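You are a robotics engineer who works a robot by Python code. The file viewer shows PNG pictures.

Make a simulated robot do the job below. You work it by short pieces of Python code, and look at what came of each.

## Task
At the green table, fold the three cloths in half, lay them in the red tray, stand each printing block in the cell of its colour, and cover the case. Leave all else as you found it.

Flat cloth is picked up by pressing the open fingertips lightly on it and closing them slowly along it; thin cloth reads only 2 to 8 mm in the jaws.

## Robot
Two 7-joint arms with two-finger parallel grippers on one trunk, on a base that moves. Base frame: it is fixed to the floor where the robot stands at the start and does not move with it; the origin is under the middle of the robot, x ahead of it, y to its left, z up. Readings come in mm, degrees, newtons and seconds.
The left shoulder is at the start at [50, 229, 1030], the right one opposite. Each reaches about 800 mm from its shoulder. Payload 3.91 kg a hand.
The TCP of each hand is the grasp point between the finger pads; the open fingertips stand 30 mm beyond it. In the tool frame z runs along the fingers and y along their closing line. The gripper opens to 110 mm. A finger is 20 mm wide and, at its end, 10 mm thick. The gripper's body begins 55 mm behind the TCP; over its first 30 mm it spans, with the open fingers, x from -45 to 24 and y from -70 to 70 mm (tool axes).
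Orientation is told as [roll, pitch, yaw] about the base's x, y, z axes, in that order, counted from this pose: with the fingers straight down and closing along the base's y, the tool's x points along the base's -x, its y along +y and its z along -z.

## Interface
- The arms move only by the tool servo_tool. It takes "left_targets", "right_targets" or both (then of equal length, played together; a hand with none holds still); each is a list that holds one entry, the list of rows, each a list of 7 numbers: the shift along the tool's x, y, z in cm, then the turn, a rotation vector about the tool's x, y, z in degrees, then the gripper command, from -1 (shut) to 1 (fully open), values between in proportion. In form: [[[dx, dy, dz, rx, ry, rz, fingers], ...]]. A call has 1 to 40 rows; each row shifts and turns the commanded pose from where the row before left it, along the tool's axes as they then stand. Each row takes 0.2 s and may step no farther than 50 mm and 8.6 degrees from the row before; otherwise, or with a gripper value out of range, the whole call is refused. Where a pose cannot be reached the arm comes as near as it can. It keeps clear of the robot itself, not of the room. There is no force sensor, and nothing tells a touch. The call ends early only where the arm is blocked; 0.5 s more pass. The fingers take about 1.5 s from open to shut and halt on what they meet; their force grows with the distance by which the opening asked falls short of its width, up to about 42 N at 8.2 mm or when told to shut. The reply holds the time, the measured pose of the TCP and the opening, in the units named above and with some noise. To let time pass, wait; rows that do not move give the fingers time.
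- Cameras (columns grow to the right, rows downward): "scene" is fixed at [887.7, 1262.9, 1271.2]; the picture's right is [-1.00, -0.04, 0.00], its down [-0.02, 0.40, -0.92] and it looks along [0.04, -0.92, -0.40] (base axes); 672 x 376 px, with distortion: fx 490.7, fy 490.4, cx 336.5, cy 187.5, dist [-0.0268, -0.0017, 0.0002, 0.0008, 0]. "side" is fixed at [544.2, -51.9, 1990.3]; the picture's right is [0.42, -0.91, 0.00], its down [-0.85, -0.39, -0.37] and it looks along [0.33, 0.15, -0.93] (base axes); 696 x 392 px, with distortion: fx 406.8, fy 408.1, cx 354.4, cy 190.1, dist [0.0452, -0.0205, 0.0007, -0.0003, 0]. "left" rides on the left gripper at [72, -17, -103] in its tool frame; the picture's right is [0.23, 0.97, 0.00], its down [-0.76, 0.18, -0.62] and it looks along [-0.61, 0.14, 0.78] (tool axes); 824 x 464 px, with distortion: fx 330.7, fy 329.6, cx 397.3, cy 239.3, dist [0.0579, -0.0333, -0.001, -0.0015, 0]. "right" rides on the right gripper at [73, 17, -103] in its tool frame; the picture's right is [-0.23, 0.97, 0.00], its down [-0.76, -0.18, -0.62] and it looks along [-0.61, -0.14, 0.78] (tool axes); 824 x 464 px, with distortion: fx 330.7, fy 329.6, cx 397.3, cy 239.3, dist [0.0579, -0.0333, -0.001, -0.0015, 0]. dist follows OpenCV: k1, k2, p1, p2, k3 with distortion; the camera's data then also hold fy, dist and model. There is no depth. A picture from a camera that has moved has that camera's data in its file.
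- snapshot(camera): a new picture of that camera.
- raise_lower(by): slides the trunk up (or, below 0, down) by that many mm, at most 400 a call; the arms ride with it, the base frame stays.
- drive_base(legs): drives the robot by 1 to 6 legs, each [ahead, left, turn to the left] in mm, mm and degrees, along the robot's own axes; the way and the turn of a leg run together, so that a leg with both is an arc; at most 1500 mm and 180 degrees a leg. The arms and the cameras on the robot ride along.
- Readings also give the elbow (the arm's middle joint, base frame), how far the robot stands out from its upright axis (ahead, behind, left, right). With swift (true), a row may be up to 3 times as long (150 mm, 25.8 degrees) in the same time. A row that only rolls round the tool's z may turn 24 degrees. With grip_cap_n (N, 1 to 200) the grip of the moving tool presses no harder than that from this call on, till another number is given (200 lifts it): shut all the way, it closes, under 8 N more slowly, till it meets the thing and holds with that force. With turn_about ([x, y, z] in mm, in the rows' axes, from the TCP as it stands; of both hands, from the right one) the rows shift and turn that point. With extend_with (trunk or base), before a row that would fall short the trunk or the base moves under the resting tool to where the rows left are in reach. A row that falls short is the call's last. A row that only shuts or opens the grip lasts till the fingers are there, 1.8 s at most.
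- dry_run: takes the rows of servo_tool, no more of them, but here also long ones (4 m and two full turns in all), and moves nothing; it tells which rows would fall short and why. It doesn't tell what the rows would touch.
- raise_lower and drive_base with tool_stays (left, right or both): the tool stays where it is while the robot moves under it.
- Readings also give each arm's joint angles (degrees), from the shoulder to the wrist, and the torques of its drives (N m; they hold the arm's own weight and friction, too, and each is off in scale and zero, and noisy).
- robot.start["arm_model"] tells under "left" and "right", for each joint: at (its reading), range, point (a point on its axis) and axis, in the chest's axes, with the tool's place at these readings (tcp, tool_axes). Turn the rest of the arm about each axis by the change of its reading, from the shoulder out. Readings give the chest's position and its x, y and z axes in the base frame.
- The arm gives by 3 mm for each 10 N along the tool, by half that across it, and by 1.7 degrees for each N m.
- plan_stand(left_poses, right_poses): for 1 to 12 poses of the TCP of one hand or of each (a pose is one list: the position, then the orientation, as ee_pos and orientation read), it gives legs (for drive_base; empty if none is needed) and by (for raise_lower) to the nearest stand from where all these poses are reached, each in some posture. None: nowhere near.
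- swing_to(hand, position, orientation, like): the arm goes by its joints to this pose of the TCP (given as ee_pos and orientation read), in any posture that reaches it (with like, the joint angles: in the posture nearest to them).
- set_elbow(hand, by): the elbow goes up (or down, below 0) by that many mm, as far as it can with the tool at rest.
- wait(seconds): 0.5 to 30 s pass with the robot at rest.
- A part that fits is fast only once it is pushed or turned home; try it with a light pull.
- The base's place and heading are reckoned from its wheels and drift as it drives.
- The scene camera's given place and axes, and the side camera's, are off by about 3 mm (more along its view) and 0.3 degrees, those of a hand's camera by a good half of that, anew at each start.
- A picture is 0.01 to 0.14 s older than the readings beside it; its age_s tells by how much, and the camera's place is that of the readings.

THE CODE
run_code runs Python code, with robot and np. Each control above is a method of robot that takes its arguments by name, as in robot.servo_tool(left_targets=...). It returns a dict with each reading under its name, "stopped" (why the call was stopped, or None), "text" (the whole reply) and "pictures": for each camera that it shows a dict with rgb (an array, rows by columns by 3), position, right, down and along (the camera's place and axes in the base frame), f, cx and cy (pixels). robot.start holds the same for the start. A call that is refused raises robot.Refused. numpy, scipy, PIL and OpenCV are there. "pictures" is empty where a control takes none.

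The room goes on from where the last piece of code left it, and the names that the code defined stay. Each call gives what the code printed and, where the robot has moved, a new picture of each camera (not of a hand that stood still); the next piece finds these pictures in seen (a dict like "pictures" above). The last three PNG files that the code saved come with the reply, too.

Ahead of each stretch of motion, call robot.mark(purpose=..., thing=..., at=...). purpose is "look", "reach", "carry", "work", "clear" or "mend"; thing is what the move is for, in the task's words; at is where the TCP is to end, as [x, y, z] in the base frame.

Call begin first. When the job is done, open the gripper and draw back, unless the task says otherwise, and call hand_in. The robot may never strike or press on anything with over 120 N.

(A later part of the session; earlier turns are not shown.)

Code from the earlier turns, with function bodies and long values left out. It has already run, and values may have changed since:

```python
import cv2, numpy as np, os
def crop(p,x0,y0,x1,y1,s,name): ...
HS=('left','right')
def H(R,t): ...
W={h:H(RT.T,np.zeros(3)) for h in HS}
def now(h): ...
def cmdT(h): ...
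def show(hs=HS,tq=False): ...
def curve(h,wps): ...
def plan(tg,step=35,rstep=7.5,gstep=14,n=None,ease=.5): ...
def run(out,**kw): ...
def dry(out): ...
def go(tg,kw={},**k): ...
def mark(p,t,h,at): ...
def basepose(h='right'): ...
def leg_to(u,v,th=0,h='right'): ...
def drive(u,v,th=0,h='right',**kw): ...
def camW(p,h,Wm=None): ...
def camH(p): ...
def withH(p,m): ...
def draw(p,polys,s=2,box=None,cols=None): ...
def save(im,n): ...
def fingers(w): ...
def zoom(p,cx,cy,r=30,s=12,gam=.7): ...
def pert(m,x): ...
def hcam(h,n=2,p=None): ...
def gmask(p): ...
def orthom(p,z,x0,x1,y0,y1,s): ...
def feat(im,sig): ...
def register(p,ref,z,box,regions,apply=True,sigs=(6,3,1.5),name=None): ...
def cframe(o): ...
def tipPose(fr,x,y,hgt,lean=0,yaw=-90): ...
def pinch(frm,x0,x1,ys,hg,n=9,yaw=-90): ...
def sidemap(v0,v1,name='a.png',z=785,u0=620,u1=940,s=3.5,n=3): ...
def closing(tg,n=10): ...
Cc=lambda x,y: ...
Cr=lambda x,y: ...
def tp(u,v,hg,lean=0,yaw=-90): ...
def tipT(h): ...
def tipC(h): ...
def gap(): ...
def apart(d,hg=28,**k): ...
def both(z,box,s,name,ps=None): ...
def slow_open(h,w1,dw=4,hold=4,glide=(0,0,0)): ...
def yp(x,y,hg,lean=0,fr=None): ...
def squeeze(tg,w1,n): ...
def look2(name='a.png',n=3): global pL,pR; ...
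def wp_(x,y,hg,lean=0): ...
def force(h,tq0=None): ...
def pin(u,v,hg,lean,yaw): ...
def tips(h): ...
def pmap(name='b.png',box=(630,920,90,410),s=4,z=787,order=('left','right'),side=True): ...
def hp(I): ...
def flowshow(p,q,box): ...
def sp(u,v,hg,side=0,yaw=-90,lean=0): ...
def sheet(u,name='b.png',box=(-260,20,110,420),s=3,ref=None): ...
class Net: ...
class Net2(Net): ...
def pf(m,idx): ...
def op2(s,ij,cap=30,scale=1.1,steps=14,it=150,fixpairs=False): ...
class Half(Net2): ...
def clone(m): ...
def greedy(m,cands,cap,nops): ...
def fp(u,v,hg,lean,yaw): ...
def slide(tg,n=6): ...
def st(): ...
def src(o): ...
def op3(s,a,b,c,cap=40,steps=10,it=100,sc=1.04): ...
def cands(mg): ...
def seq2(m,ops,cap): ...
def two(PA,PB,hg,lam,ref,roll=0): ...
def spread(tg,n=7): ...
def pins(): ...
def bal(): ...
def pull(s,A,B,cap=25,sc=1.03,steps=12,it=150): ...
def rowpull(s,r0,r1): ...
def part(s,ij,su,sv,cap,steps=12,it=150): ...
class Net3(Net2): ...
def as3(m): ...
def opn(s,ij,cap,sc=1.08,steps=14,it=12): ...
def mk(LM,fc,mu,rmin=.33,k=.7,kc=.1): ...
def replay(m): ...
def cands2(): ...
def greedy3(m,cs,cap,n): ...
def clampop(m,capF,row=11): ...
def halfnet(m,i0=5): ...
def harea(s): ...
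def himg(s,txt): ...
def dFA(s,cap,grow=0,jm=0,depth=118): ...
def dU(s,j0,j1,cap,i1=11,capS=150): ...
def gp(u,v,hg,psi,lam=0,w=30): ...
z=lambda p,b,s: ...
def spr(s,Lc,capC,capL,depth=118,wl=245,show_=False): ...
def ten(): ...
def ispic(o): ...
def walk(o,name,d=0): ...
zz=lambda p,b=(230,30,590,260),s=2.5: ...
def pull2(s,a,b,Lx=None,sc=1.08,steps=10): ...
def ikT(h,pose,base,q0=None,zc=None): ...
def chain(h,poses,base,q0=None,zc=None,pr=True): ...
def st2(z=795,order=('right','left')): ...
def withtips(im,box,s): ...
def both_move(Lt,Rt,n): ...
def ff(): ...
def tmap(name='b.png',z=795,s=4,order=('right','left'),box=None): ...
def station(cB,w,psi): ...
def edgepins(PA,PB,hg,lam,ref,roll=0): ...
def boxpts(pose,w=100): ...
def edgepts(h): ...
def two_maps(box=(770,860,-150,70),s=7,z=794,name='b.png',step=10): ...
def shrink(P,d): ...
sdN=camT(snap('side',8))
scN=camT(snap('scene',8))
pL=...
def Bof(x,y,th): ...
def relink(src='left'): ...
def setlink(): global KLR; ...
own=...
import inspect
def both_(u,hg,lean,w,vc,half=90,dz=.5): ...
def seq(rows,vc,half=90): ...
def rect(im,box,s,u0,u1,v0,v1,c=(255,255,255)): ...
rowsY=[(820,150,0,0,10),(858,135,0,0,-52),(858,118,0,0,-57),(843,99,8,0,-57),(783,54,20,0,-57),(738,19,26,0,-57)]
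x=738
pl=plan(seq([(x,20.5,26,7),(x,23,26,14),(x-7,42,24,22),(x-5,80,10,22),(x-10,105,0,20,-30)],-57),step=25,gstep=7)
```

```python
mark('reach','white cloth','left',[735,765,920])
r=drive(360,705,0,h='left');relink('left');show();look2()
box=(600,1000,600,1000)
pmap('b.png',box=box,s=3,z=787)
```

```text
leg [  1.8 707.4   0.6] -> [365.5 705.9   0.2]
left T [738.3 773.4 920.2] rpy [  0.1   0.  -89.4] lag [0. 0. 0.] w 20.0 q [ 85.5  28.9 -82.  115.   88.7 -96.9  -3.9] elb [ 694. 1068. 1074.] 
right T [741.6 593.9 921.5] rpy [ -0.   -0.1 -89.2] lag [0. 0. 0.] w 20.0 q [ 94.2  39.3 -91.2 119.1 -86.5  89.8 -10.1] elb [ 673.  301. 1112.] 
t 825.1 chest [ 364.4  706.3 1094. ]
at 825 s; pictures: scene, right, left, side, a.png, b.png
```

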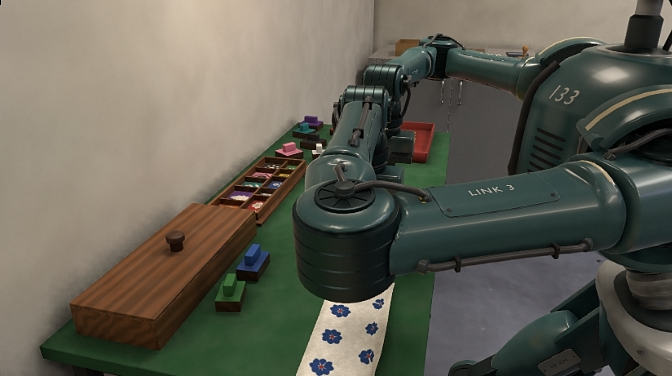

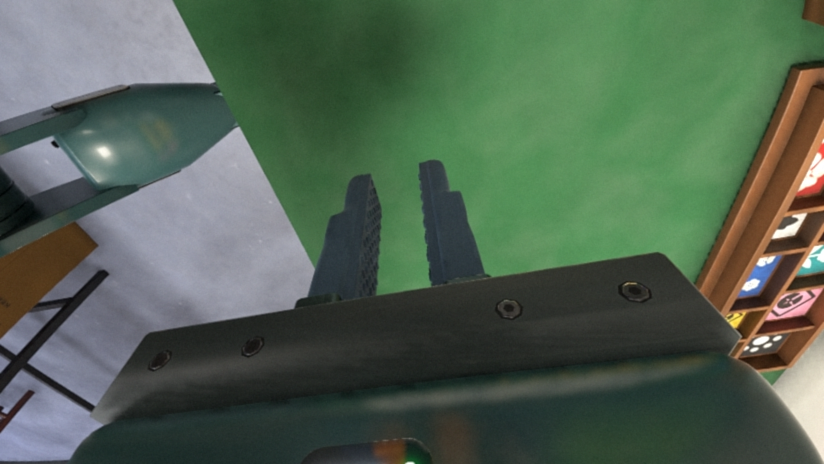

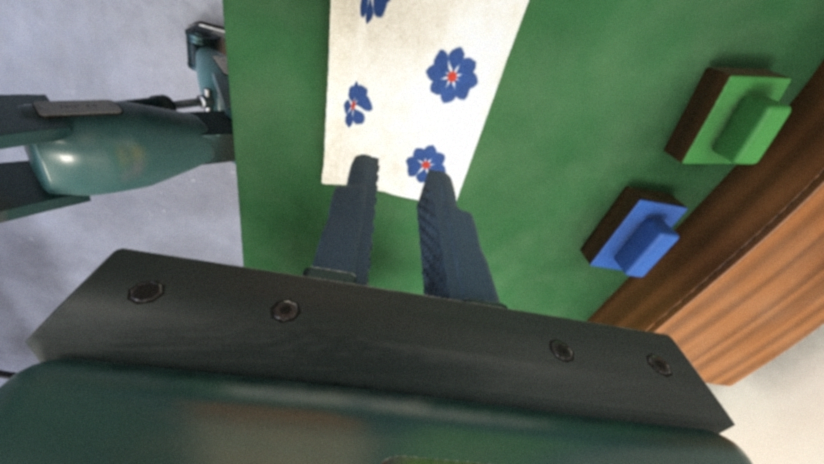

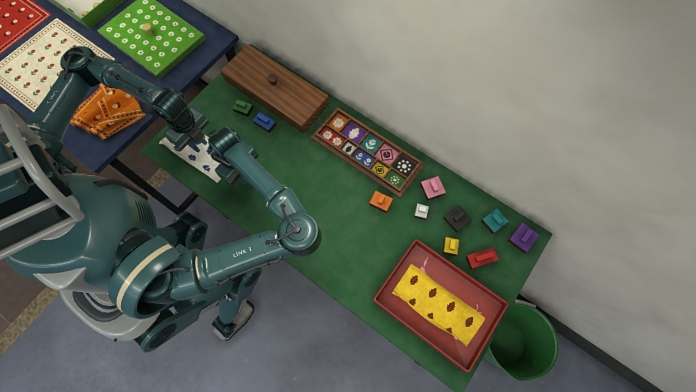

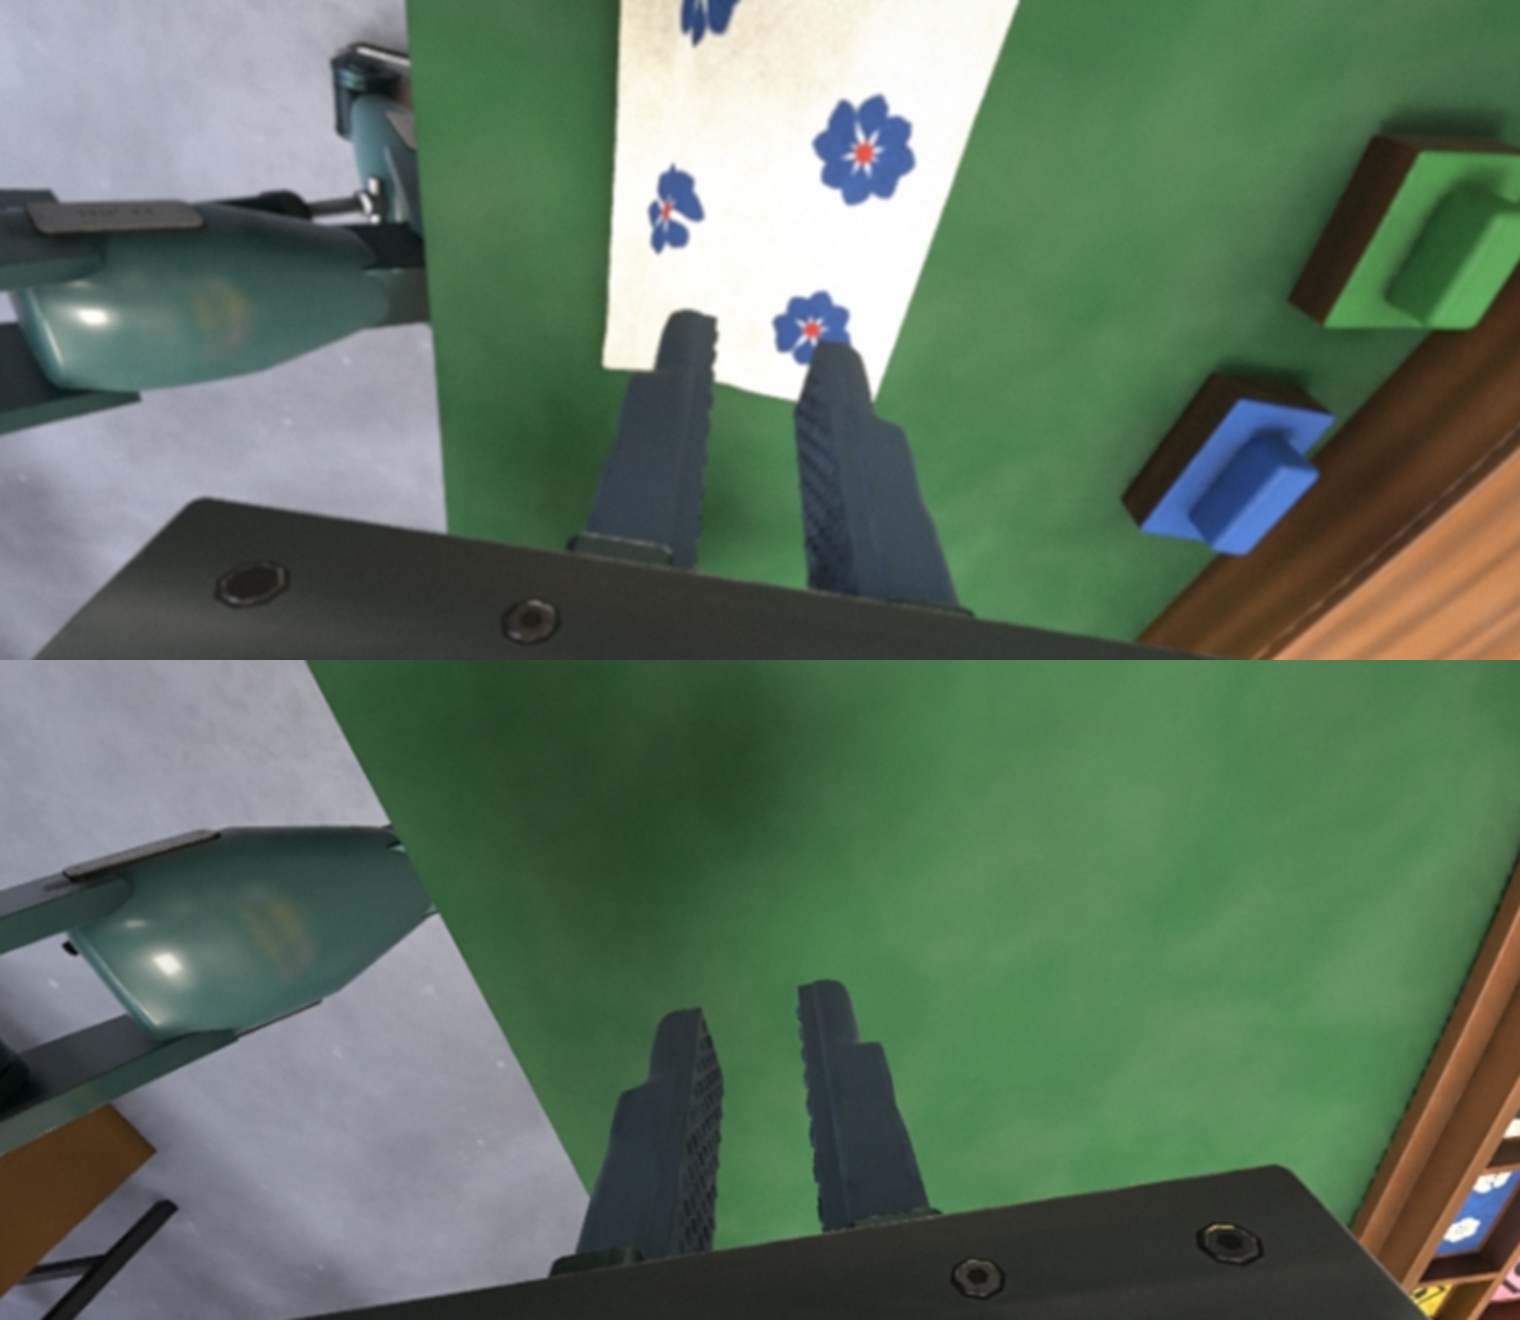

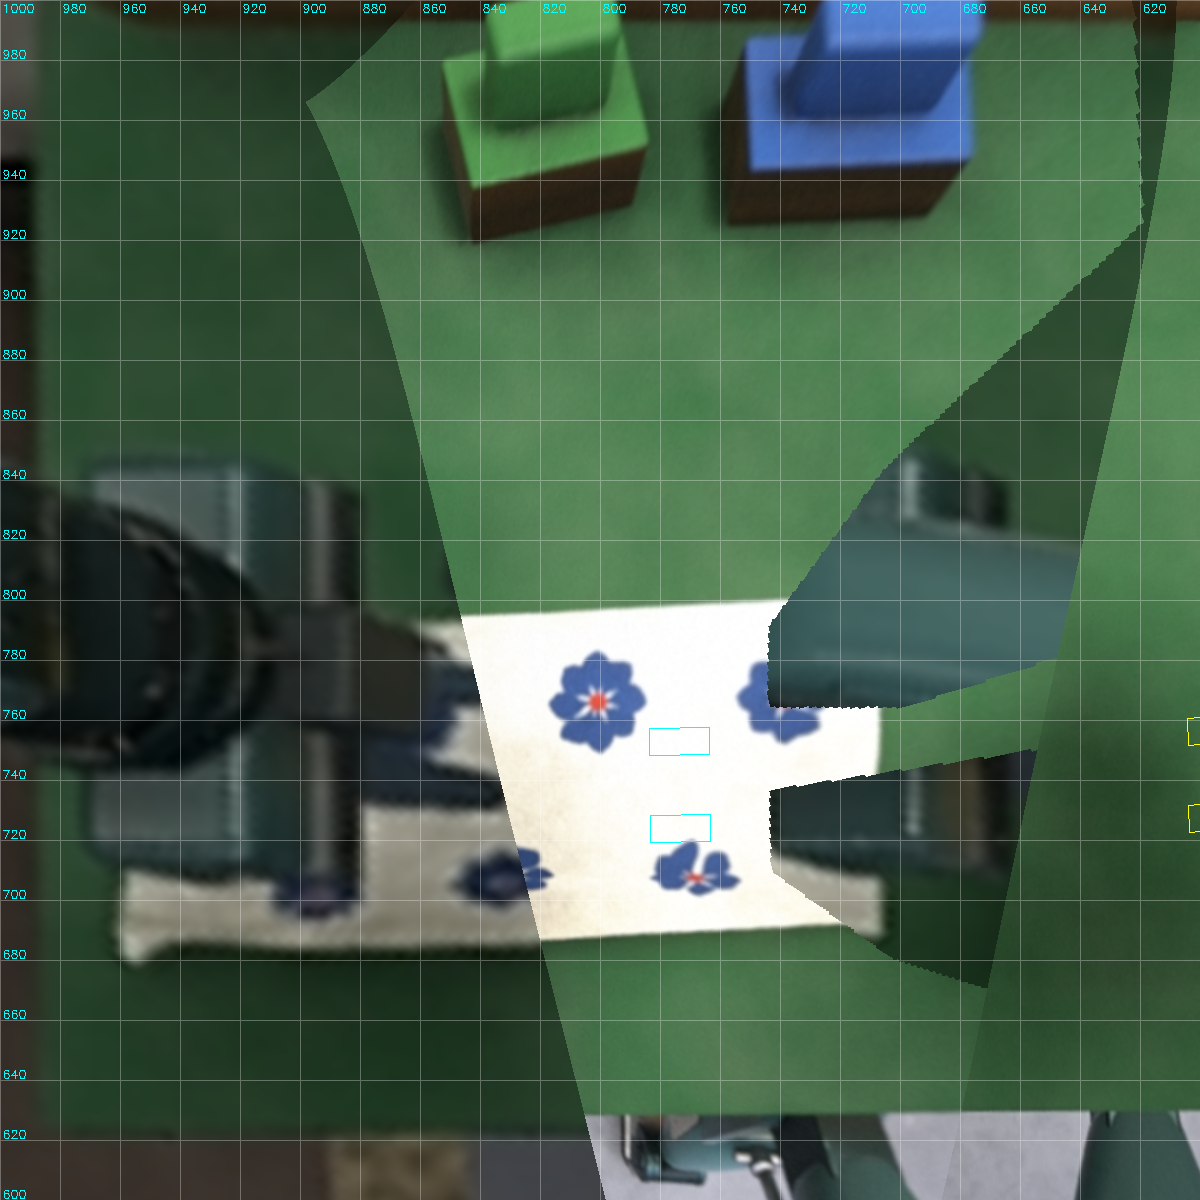

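```python
register(pL,sdN,787,(600,900,650,900),[(735,830,752,840),(610,660,700,790)],apply=True);relink('left')
crop(pL,290,0,540,230,6,'a.png')
crop(scN,280,265,420,376,9,'b.png')
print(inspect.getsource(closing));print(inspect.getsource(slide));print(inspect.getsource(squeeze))
import linecache
ks=sorted([k for k in linecache.cache if k.startswith('code')],key=lambda s:int(s[4:]))
print(ks[-14:])
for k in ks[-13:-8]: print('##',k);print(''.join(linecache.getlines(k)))
```

```text
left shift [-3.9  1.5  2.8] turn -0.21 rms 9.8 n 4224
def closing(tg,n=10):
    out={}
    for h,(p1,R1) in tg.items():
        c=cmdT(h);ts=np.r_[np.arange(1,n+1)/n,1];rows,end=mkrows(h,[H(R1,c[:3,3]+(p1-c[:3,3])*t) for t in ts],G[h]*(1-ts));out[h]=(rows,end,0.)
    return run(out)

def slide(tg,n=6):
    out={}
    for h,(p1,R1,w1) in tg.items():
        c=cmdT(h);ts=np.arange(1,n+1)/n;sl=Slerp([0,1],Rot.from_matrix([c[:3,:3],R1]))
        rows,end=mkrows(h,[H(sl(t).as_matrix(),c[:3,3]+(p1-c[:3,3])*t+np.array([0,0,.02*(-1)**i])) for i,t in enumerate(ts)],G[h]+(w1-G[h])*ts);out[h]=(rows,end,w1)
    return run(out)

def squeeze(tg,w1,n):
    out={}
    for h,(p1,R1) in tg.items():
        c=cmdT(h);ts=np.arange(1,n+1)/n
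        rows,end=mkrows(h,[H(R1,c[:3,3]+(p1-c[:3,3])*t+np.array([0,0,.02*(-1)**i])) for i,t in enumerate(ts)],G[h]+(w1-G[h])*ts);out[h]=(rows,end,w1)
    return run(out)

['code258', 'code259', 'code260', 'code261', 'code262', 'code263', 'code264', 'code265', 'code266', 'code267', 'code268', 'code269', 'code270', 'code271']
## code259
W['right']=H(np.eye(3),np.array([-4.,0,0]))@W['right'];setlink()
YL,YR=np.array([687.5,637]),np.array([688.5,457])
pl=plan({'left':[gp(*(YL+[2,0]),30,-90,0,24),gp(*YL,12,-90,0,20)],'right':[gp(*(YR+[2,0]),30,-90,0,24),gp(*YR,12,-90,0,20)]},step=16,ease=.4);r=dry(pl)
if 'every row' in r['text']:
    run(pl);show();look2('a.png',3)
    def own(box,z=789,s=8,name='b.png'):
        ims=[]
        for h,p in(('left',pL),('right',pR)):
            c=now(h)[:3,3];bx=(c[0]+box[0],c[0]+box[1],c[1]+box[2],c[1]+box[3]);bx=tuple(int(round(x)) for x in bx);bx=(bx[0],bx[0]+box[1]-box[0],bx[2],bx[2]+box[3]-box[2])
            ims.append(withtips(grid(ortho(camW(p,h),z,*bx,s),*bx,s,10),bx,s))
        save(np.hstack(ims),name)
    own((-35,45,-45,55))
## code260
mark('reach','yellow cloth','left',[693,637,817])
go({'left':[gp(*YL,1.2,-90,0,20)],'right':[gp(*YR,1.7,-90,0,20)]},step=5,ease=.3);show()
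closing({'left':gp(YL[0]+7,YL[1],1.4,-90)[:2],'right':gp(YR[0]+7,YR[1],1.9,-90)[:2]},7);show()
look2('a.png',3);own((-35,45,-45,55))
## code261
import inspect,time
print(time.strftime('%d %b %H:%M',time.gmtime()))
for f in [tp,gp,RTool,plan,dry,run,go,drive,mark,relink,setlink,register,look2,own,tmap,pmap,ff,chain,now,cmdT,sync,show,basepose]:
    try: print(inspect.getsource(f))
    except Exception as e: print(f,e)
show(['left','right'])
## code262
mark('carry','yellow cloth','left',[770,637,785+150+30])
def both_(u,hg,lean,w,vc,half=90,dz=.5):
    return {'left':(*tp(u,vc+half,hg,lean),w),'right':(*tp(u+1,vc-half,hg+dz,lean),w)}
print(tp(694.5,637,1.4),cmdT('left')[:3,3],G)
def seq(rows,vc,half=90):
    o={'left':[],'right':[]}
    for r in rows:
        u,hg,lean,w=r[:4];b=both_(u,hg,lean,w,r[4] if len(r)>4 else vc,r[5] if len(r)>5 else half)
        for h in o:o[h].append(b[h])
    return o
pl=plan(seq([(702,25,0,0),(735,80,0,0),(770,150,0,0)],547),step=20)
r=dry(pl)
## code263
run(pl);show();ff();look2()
at 825 s; pictures: a.png, b.png
```

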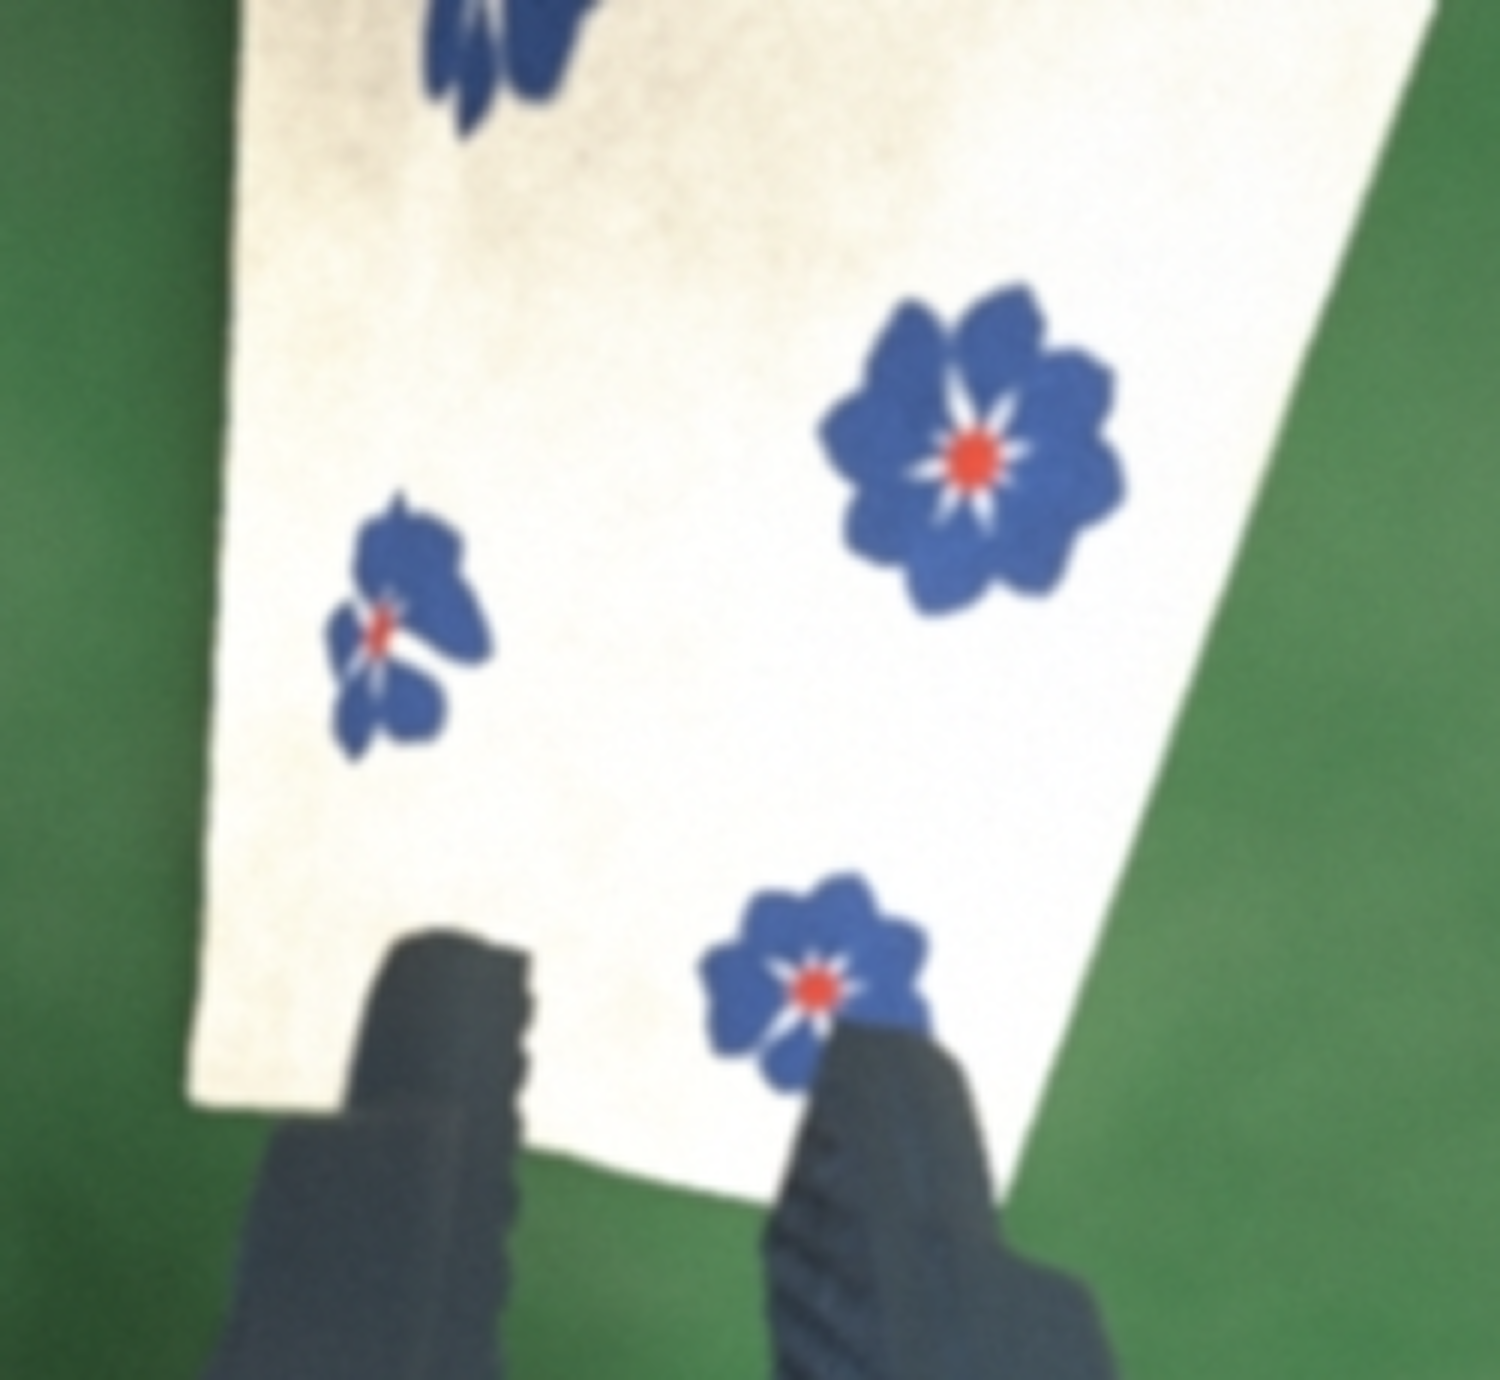

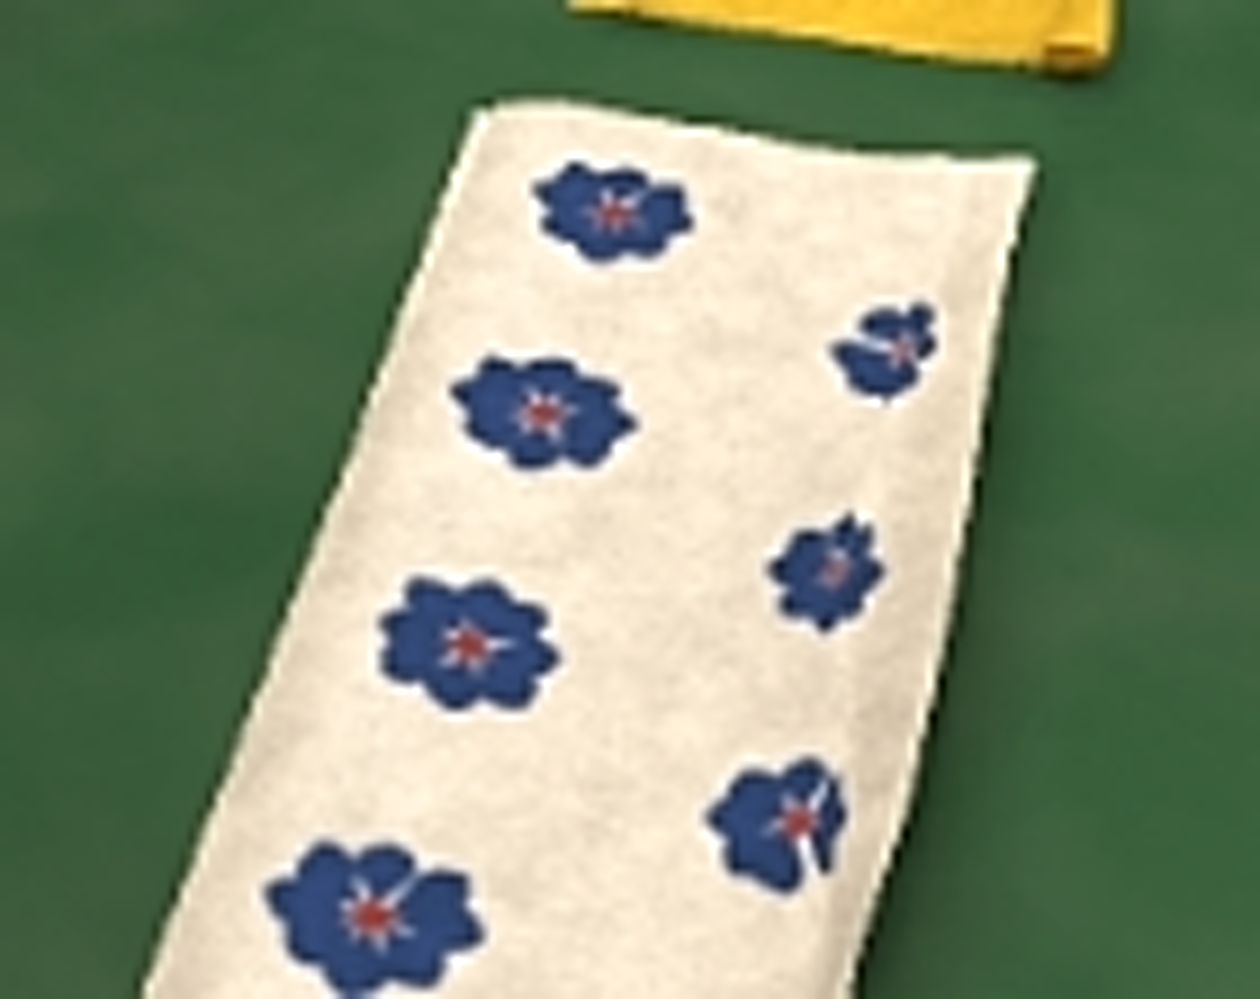

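```python
for h in HS: W[h]=H(np.eye(3),np.array([0,0,-2.8]))@W[h]
WL,WR=np.array([689.,924]),np.array([694.,744])
mark('reach','white cloth','left',[*WL,785+25+30])
pl=plan({'left':[gp(*(WL+[8,-25]),55,-88.5,0,20),gp(*WL,24,-88.5,0,20)],'right':[gp(*(WR+[8,-25]),55,-88.5,0,20),gp(*WR,24,-88.5,0,20)]},step=26,ease=.4);r=dry(pl)
if 'every row' in r['text']:
    run(pl);show();look2();own((-35,45,-45,55))
```

```text
8 rows: every row is in reach
left T [689.7 923.9 839.2] rpy [  0.2   0.  -88.6] lag [ 0.7 -0.1  0.2] w 20.0 q [ 73.1  61.3 -85.8 131.9  76.7 -87.4 -18. ] elb [ 571. 1200. 1047.] 
right T [694.1 743.9 838.7] rpy [ -0.1   0.1 -88.4] lag [ 0.1 -0.1 -0.3] w 20.0 q [ 85.1  10.7 -97.4 108.1 -97.2  83.6   7.3] elb [ 721.  446. 1065.] 
t 827.8 chest [ 360.2  708.7 1094. ]
at 828 s; pictures: scene, right, left, side, a.png, b.png
```

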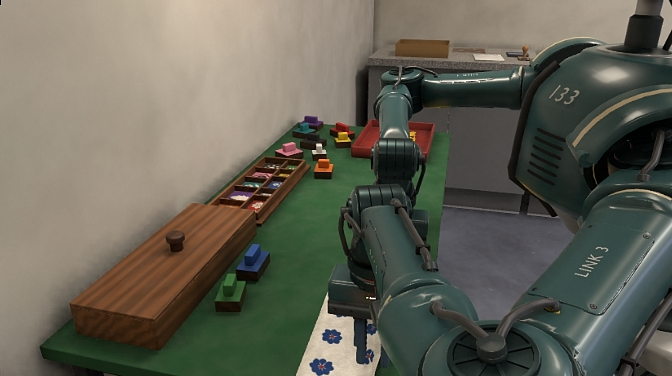

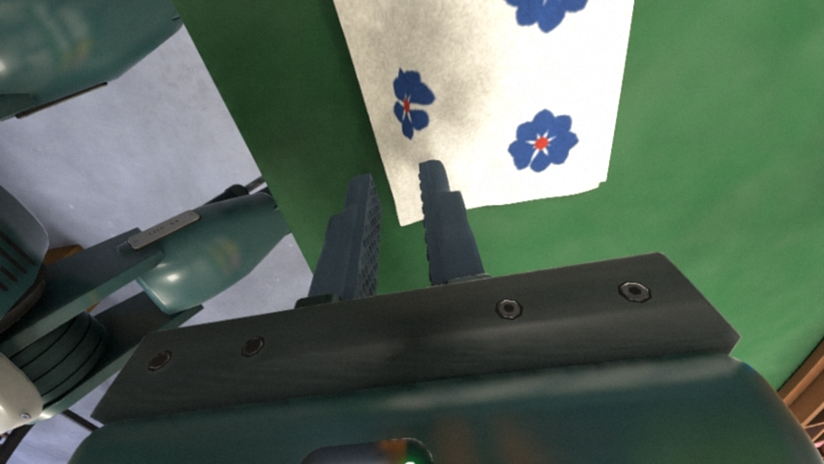

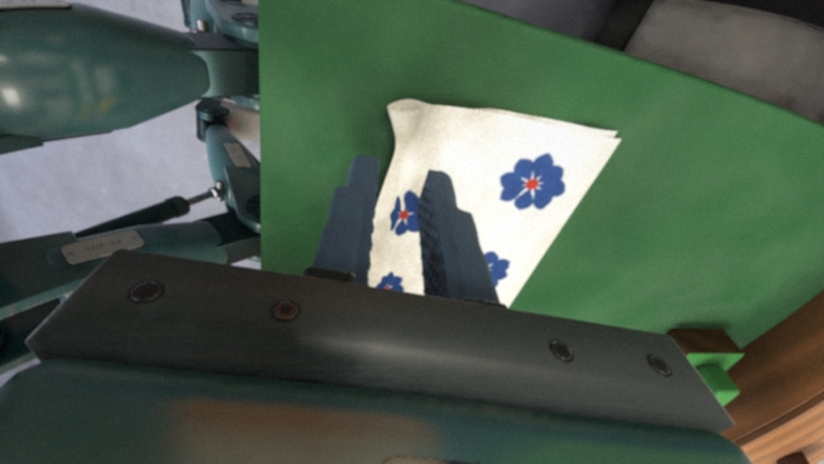

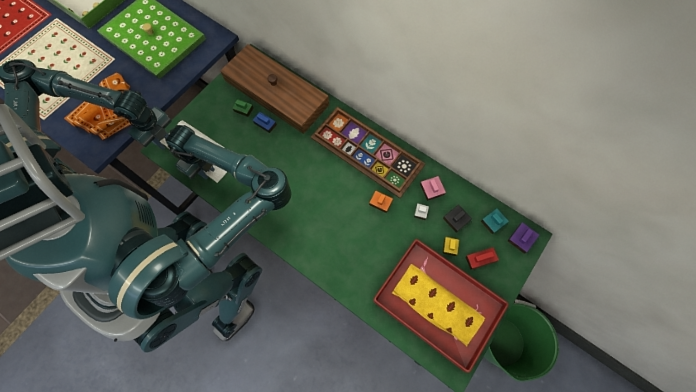

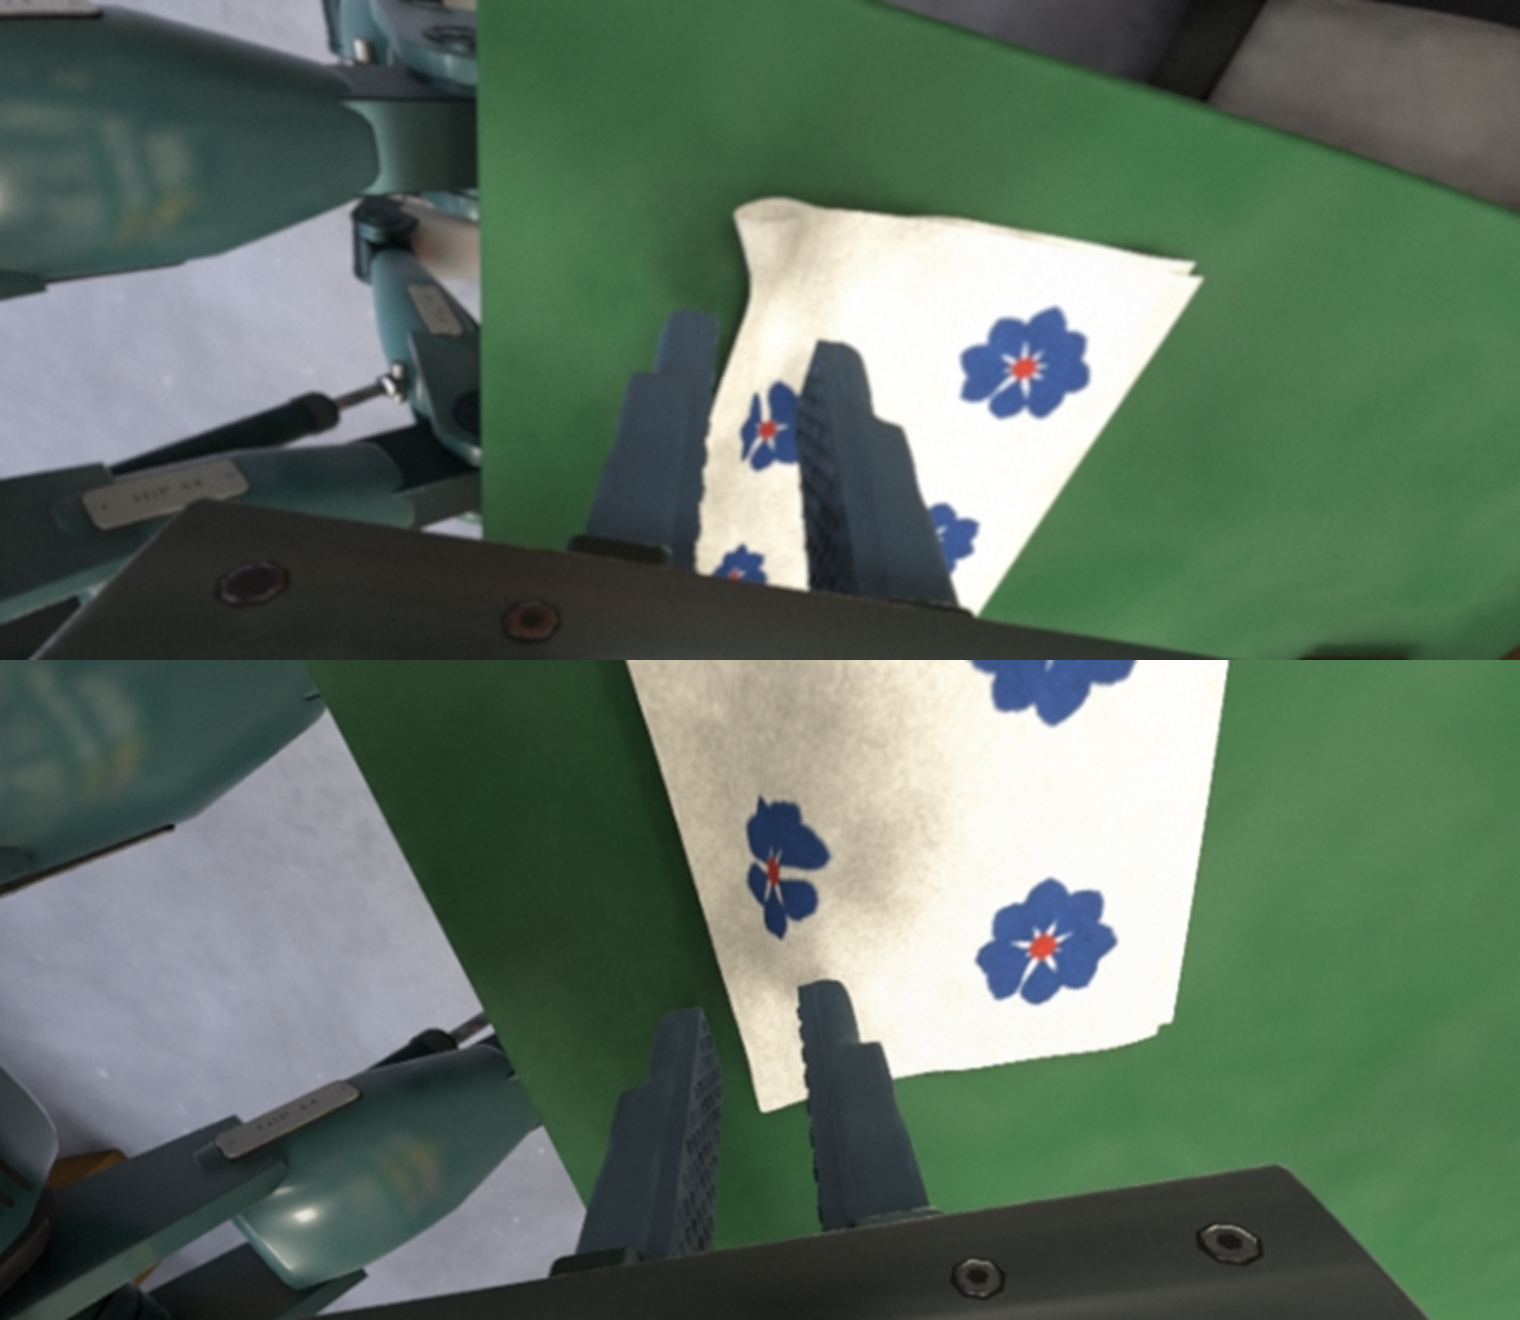

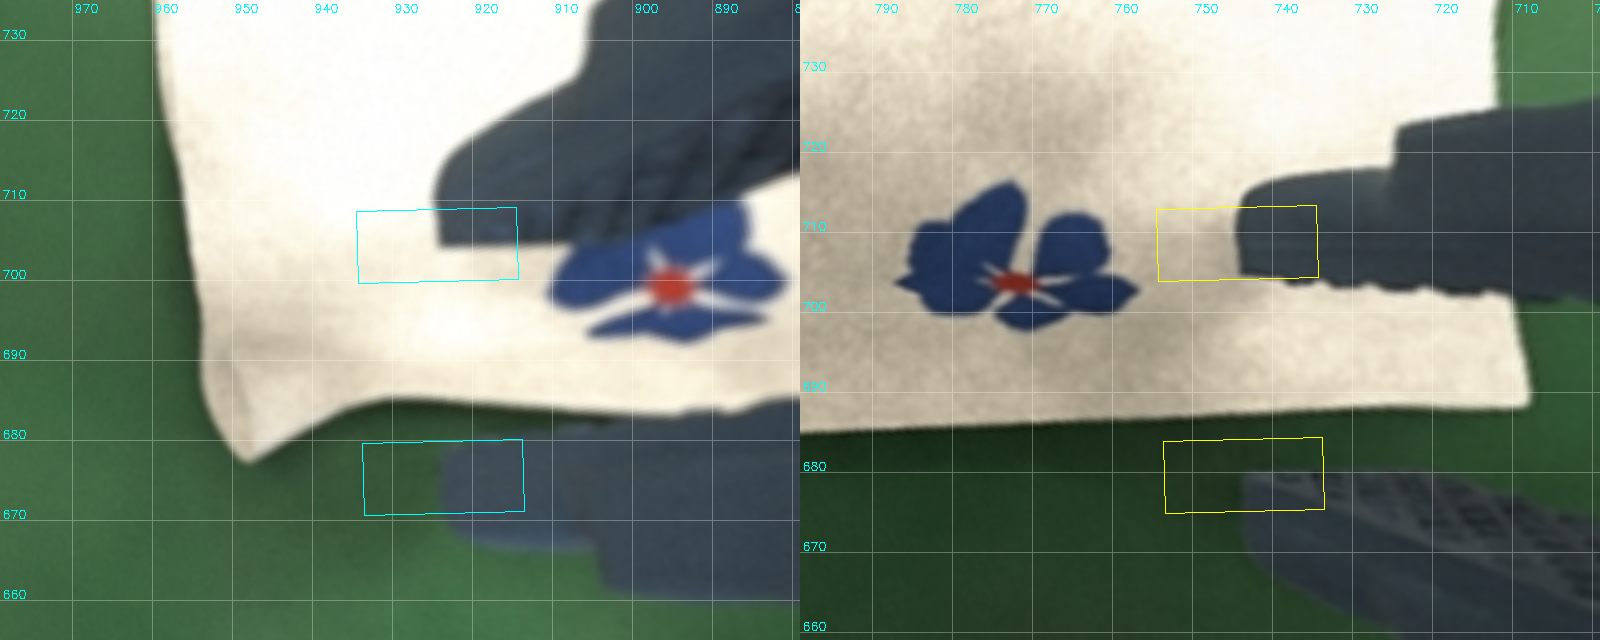

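```python
WL,WR=np.array([689.5,924]),np.array([695.,744])
mark('reach','white cloth','left',[696,924,817])
go({'left':[gp(*WL,10,-88.5,0,20),gp(*WL,1.2,-88.5,0,20)],'right':[gp(*WR,10,-88.5,0,20),gp(*WR,1.7,-88.5,0,20)]},step=6.5,ease=.3);show()
lz=[now(h)[2,3]-cmdT(h)[2,3] for h in HS];print(lz)
closing({'left':gp(WL[0]+7,WL[1],1.4,-88.5)[:2],'right':gp(WR[0]+7,WR[1],1.9,-88.5)[:2]},7);show()
look2('a.png',3);own((-35,45,-45,55))
```

```text
left T [689.9 923.4 817.6] rpy [  0.3   0.  -88.7] lag [ 0.4 -0.6  1.4] w 20.0 q [ 70.4  60.8 -87.4 130.6  73.  -85.2 -18.3] elb [ 571. 1198. 1038.] 
right T [694.9 743.8 818.1] rpy [  0.1   0.  -88.4] lag [-0.1 -0.2  1.4] w 20.0 q [ 83.1  10.5 -99.4 107.  -99.7  81.9   7. ] elb [ 720.  447. 1053.] 
t 828.9 chest [ 359.8  708.3 1094.3]
[np.float64(1.3853739954275852), np.float64(1.4382231267057932)]
left T [695.8 923.6 817.6] rpy [  0.    0.  -88.7] lag [-0.7 -0.4  1.2] w 1.6 q [ 72.4  60.2 -89.2 129.1  74.1 -84.4 -19.1] elb [ 575. 1197. 1042.] 
right T [700.3 744.4 818. ] rpy [  0.1   0.  -88.3] lag [-1.7  0.4  1.1] w 1.6 q [ 83.2  10.3 -99.3 105.9 -99.5  81.8   5.9] elb [ 719.  448. 1054.] 
t 830.7 chest [ 359.5  708.3 1094.1]
at 831 s; pictures: scene, right, left, side, a.png, b.png
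```

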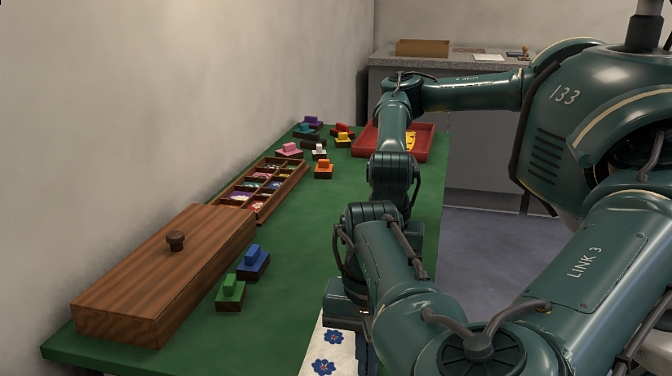

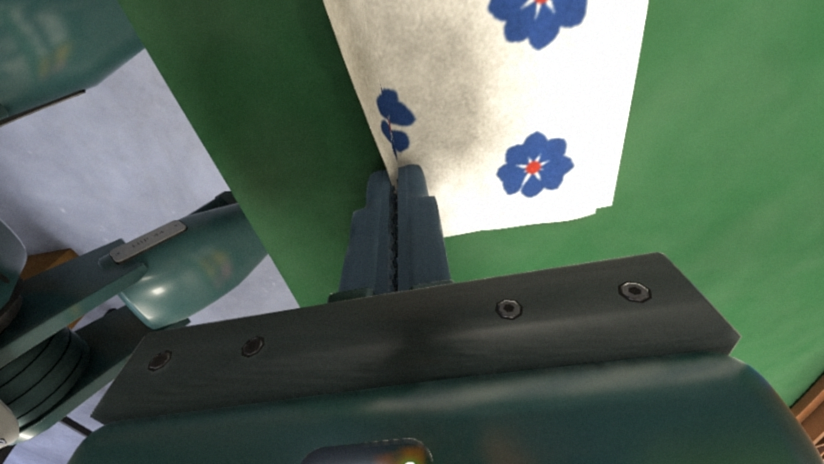

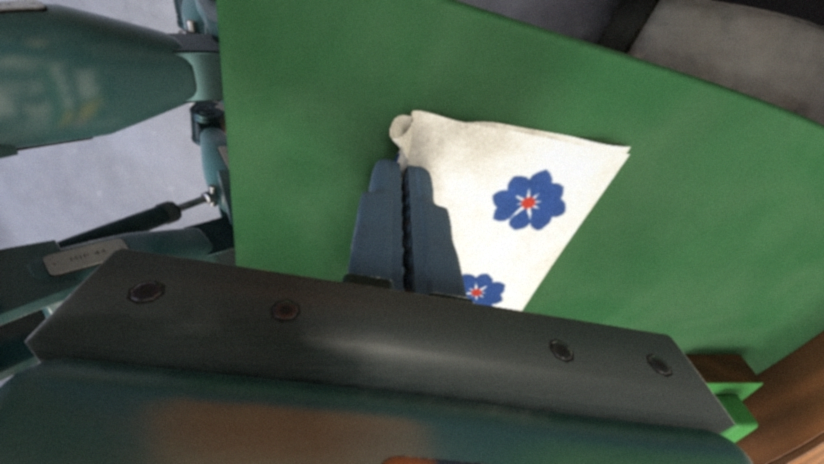

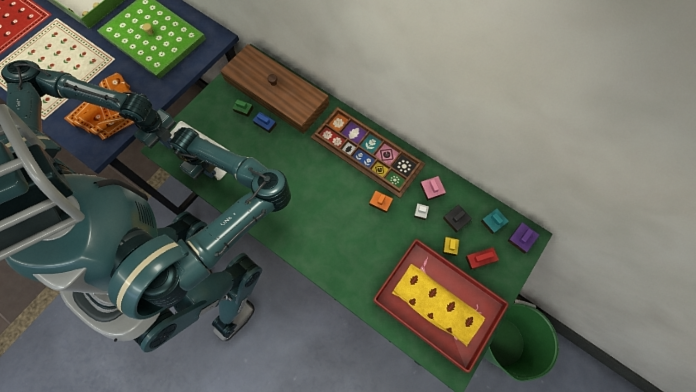

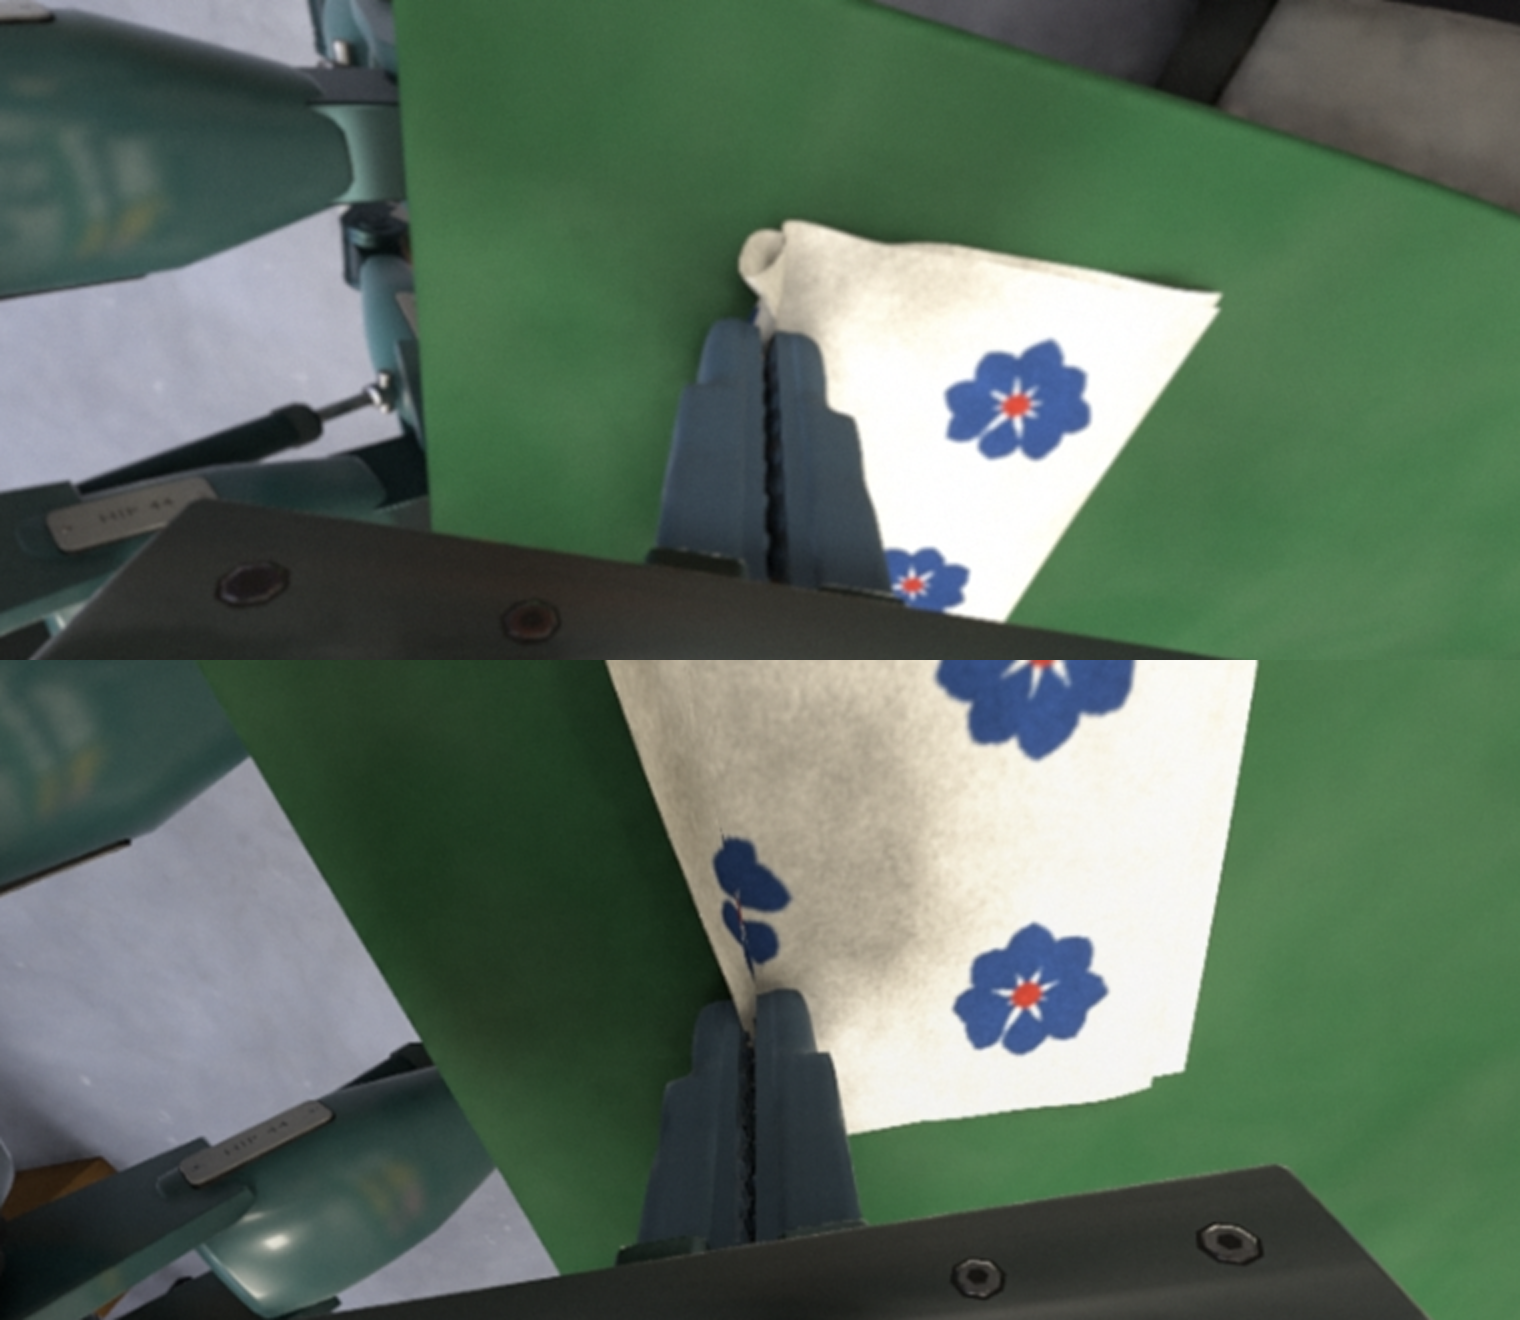

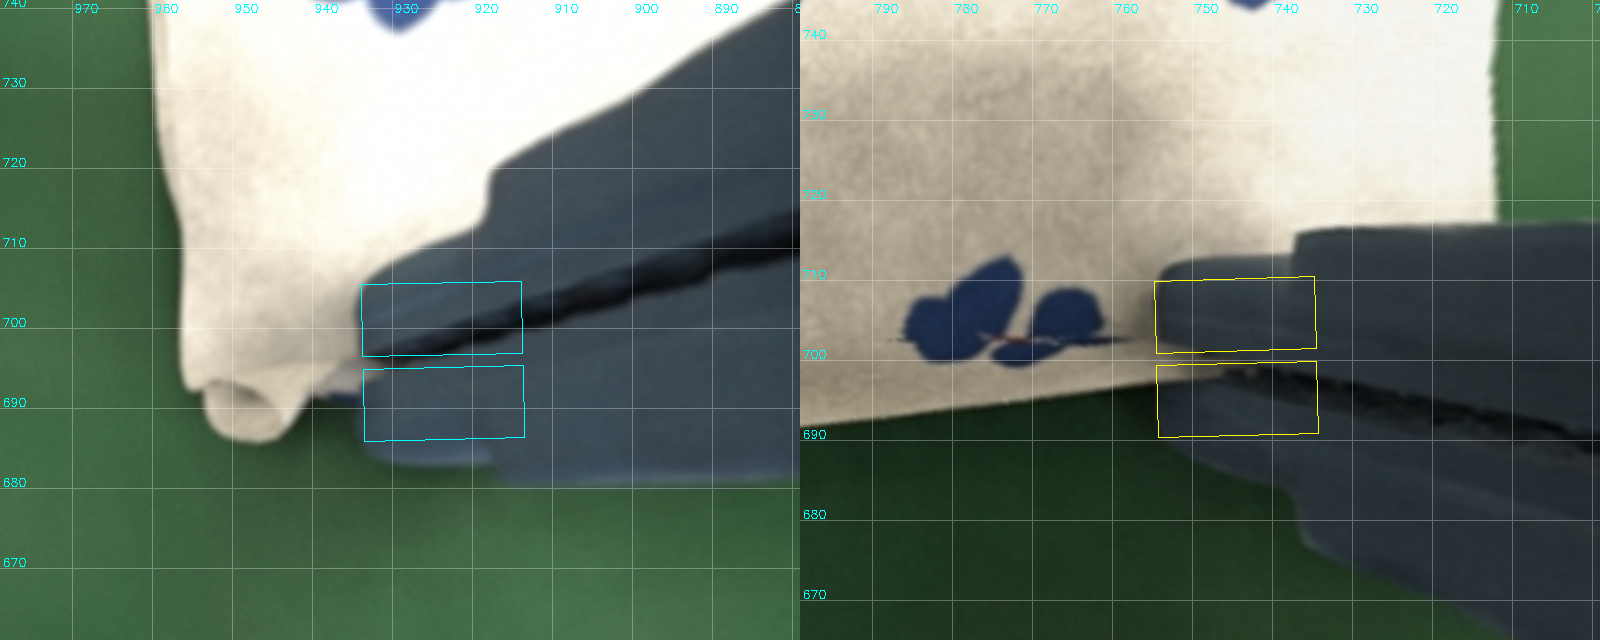

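```python
mark('carry','white cloth','left',[770,880,965])
o=seq([(738,80,0,0,830),(770,150,0,0,790)],834)
o['left'].insert(0,gp(704,924,25,-88.7,0,0));o['right'].insert(0,gp(708.5,744,25.5,-88.7,0,0))
pl=plan(o,step=20);r=dry(pl)
if 'every row' in r['text']:
    run(pl);show();look2()
```

```text
10 rows: every row is in reach
left T [769.8 879.8 965.9] rpy [  0.   -0.1 -89.9] lag [-0.2 -0.2  0.9] w 1.6 q [  89.9   45.8  -78.1  113.4   94.7 -100.7  -21.8] elb [ 642. 1146. 1098.] 
right T [770.8 699.5 965.9] rpy [  0.    0.3 -89.7] lag [-0.2 -0.5  0.4] w 1.6 q [ 97.2  18.6 -87.2  99.8 -82.3  93.6  -7.8] elb [ 712.  405. 1133.] 
t 833.5 chest [ 360.2  708.3 1094.6]
at 834 s; pictures: scene, right, left, side, a.png
```

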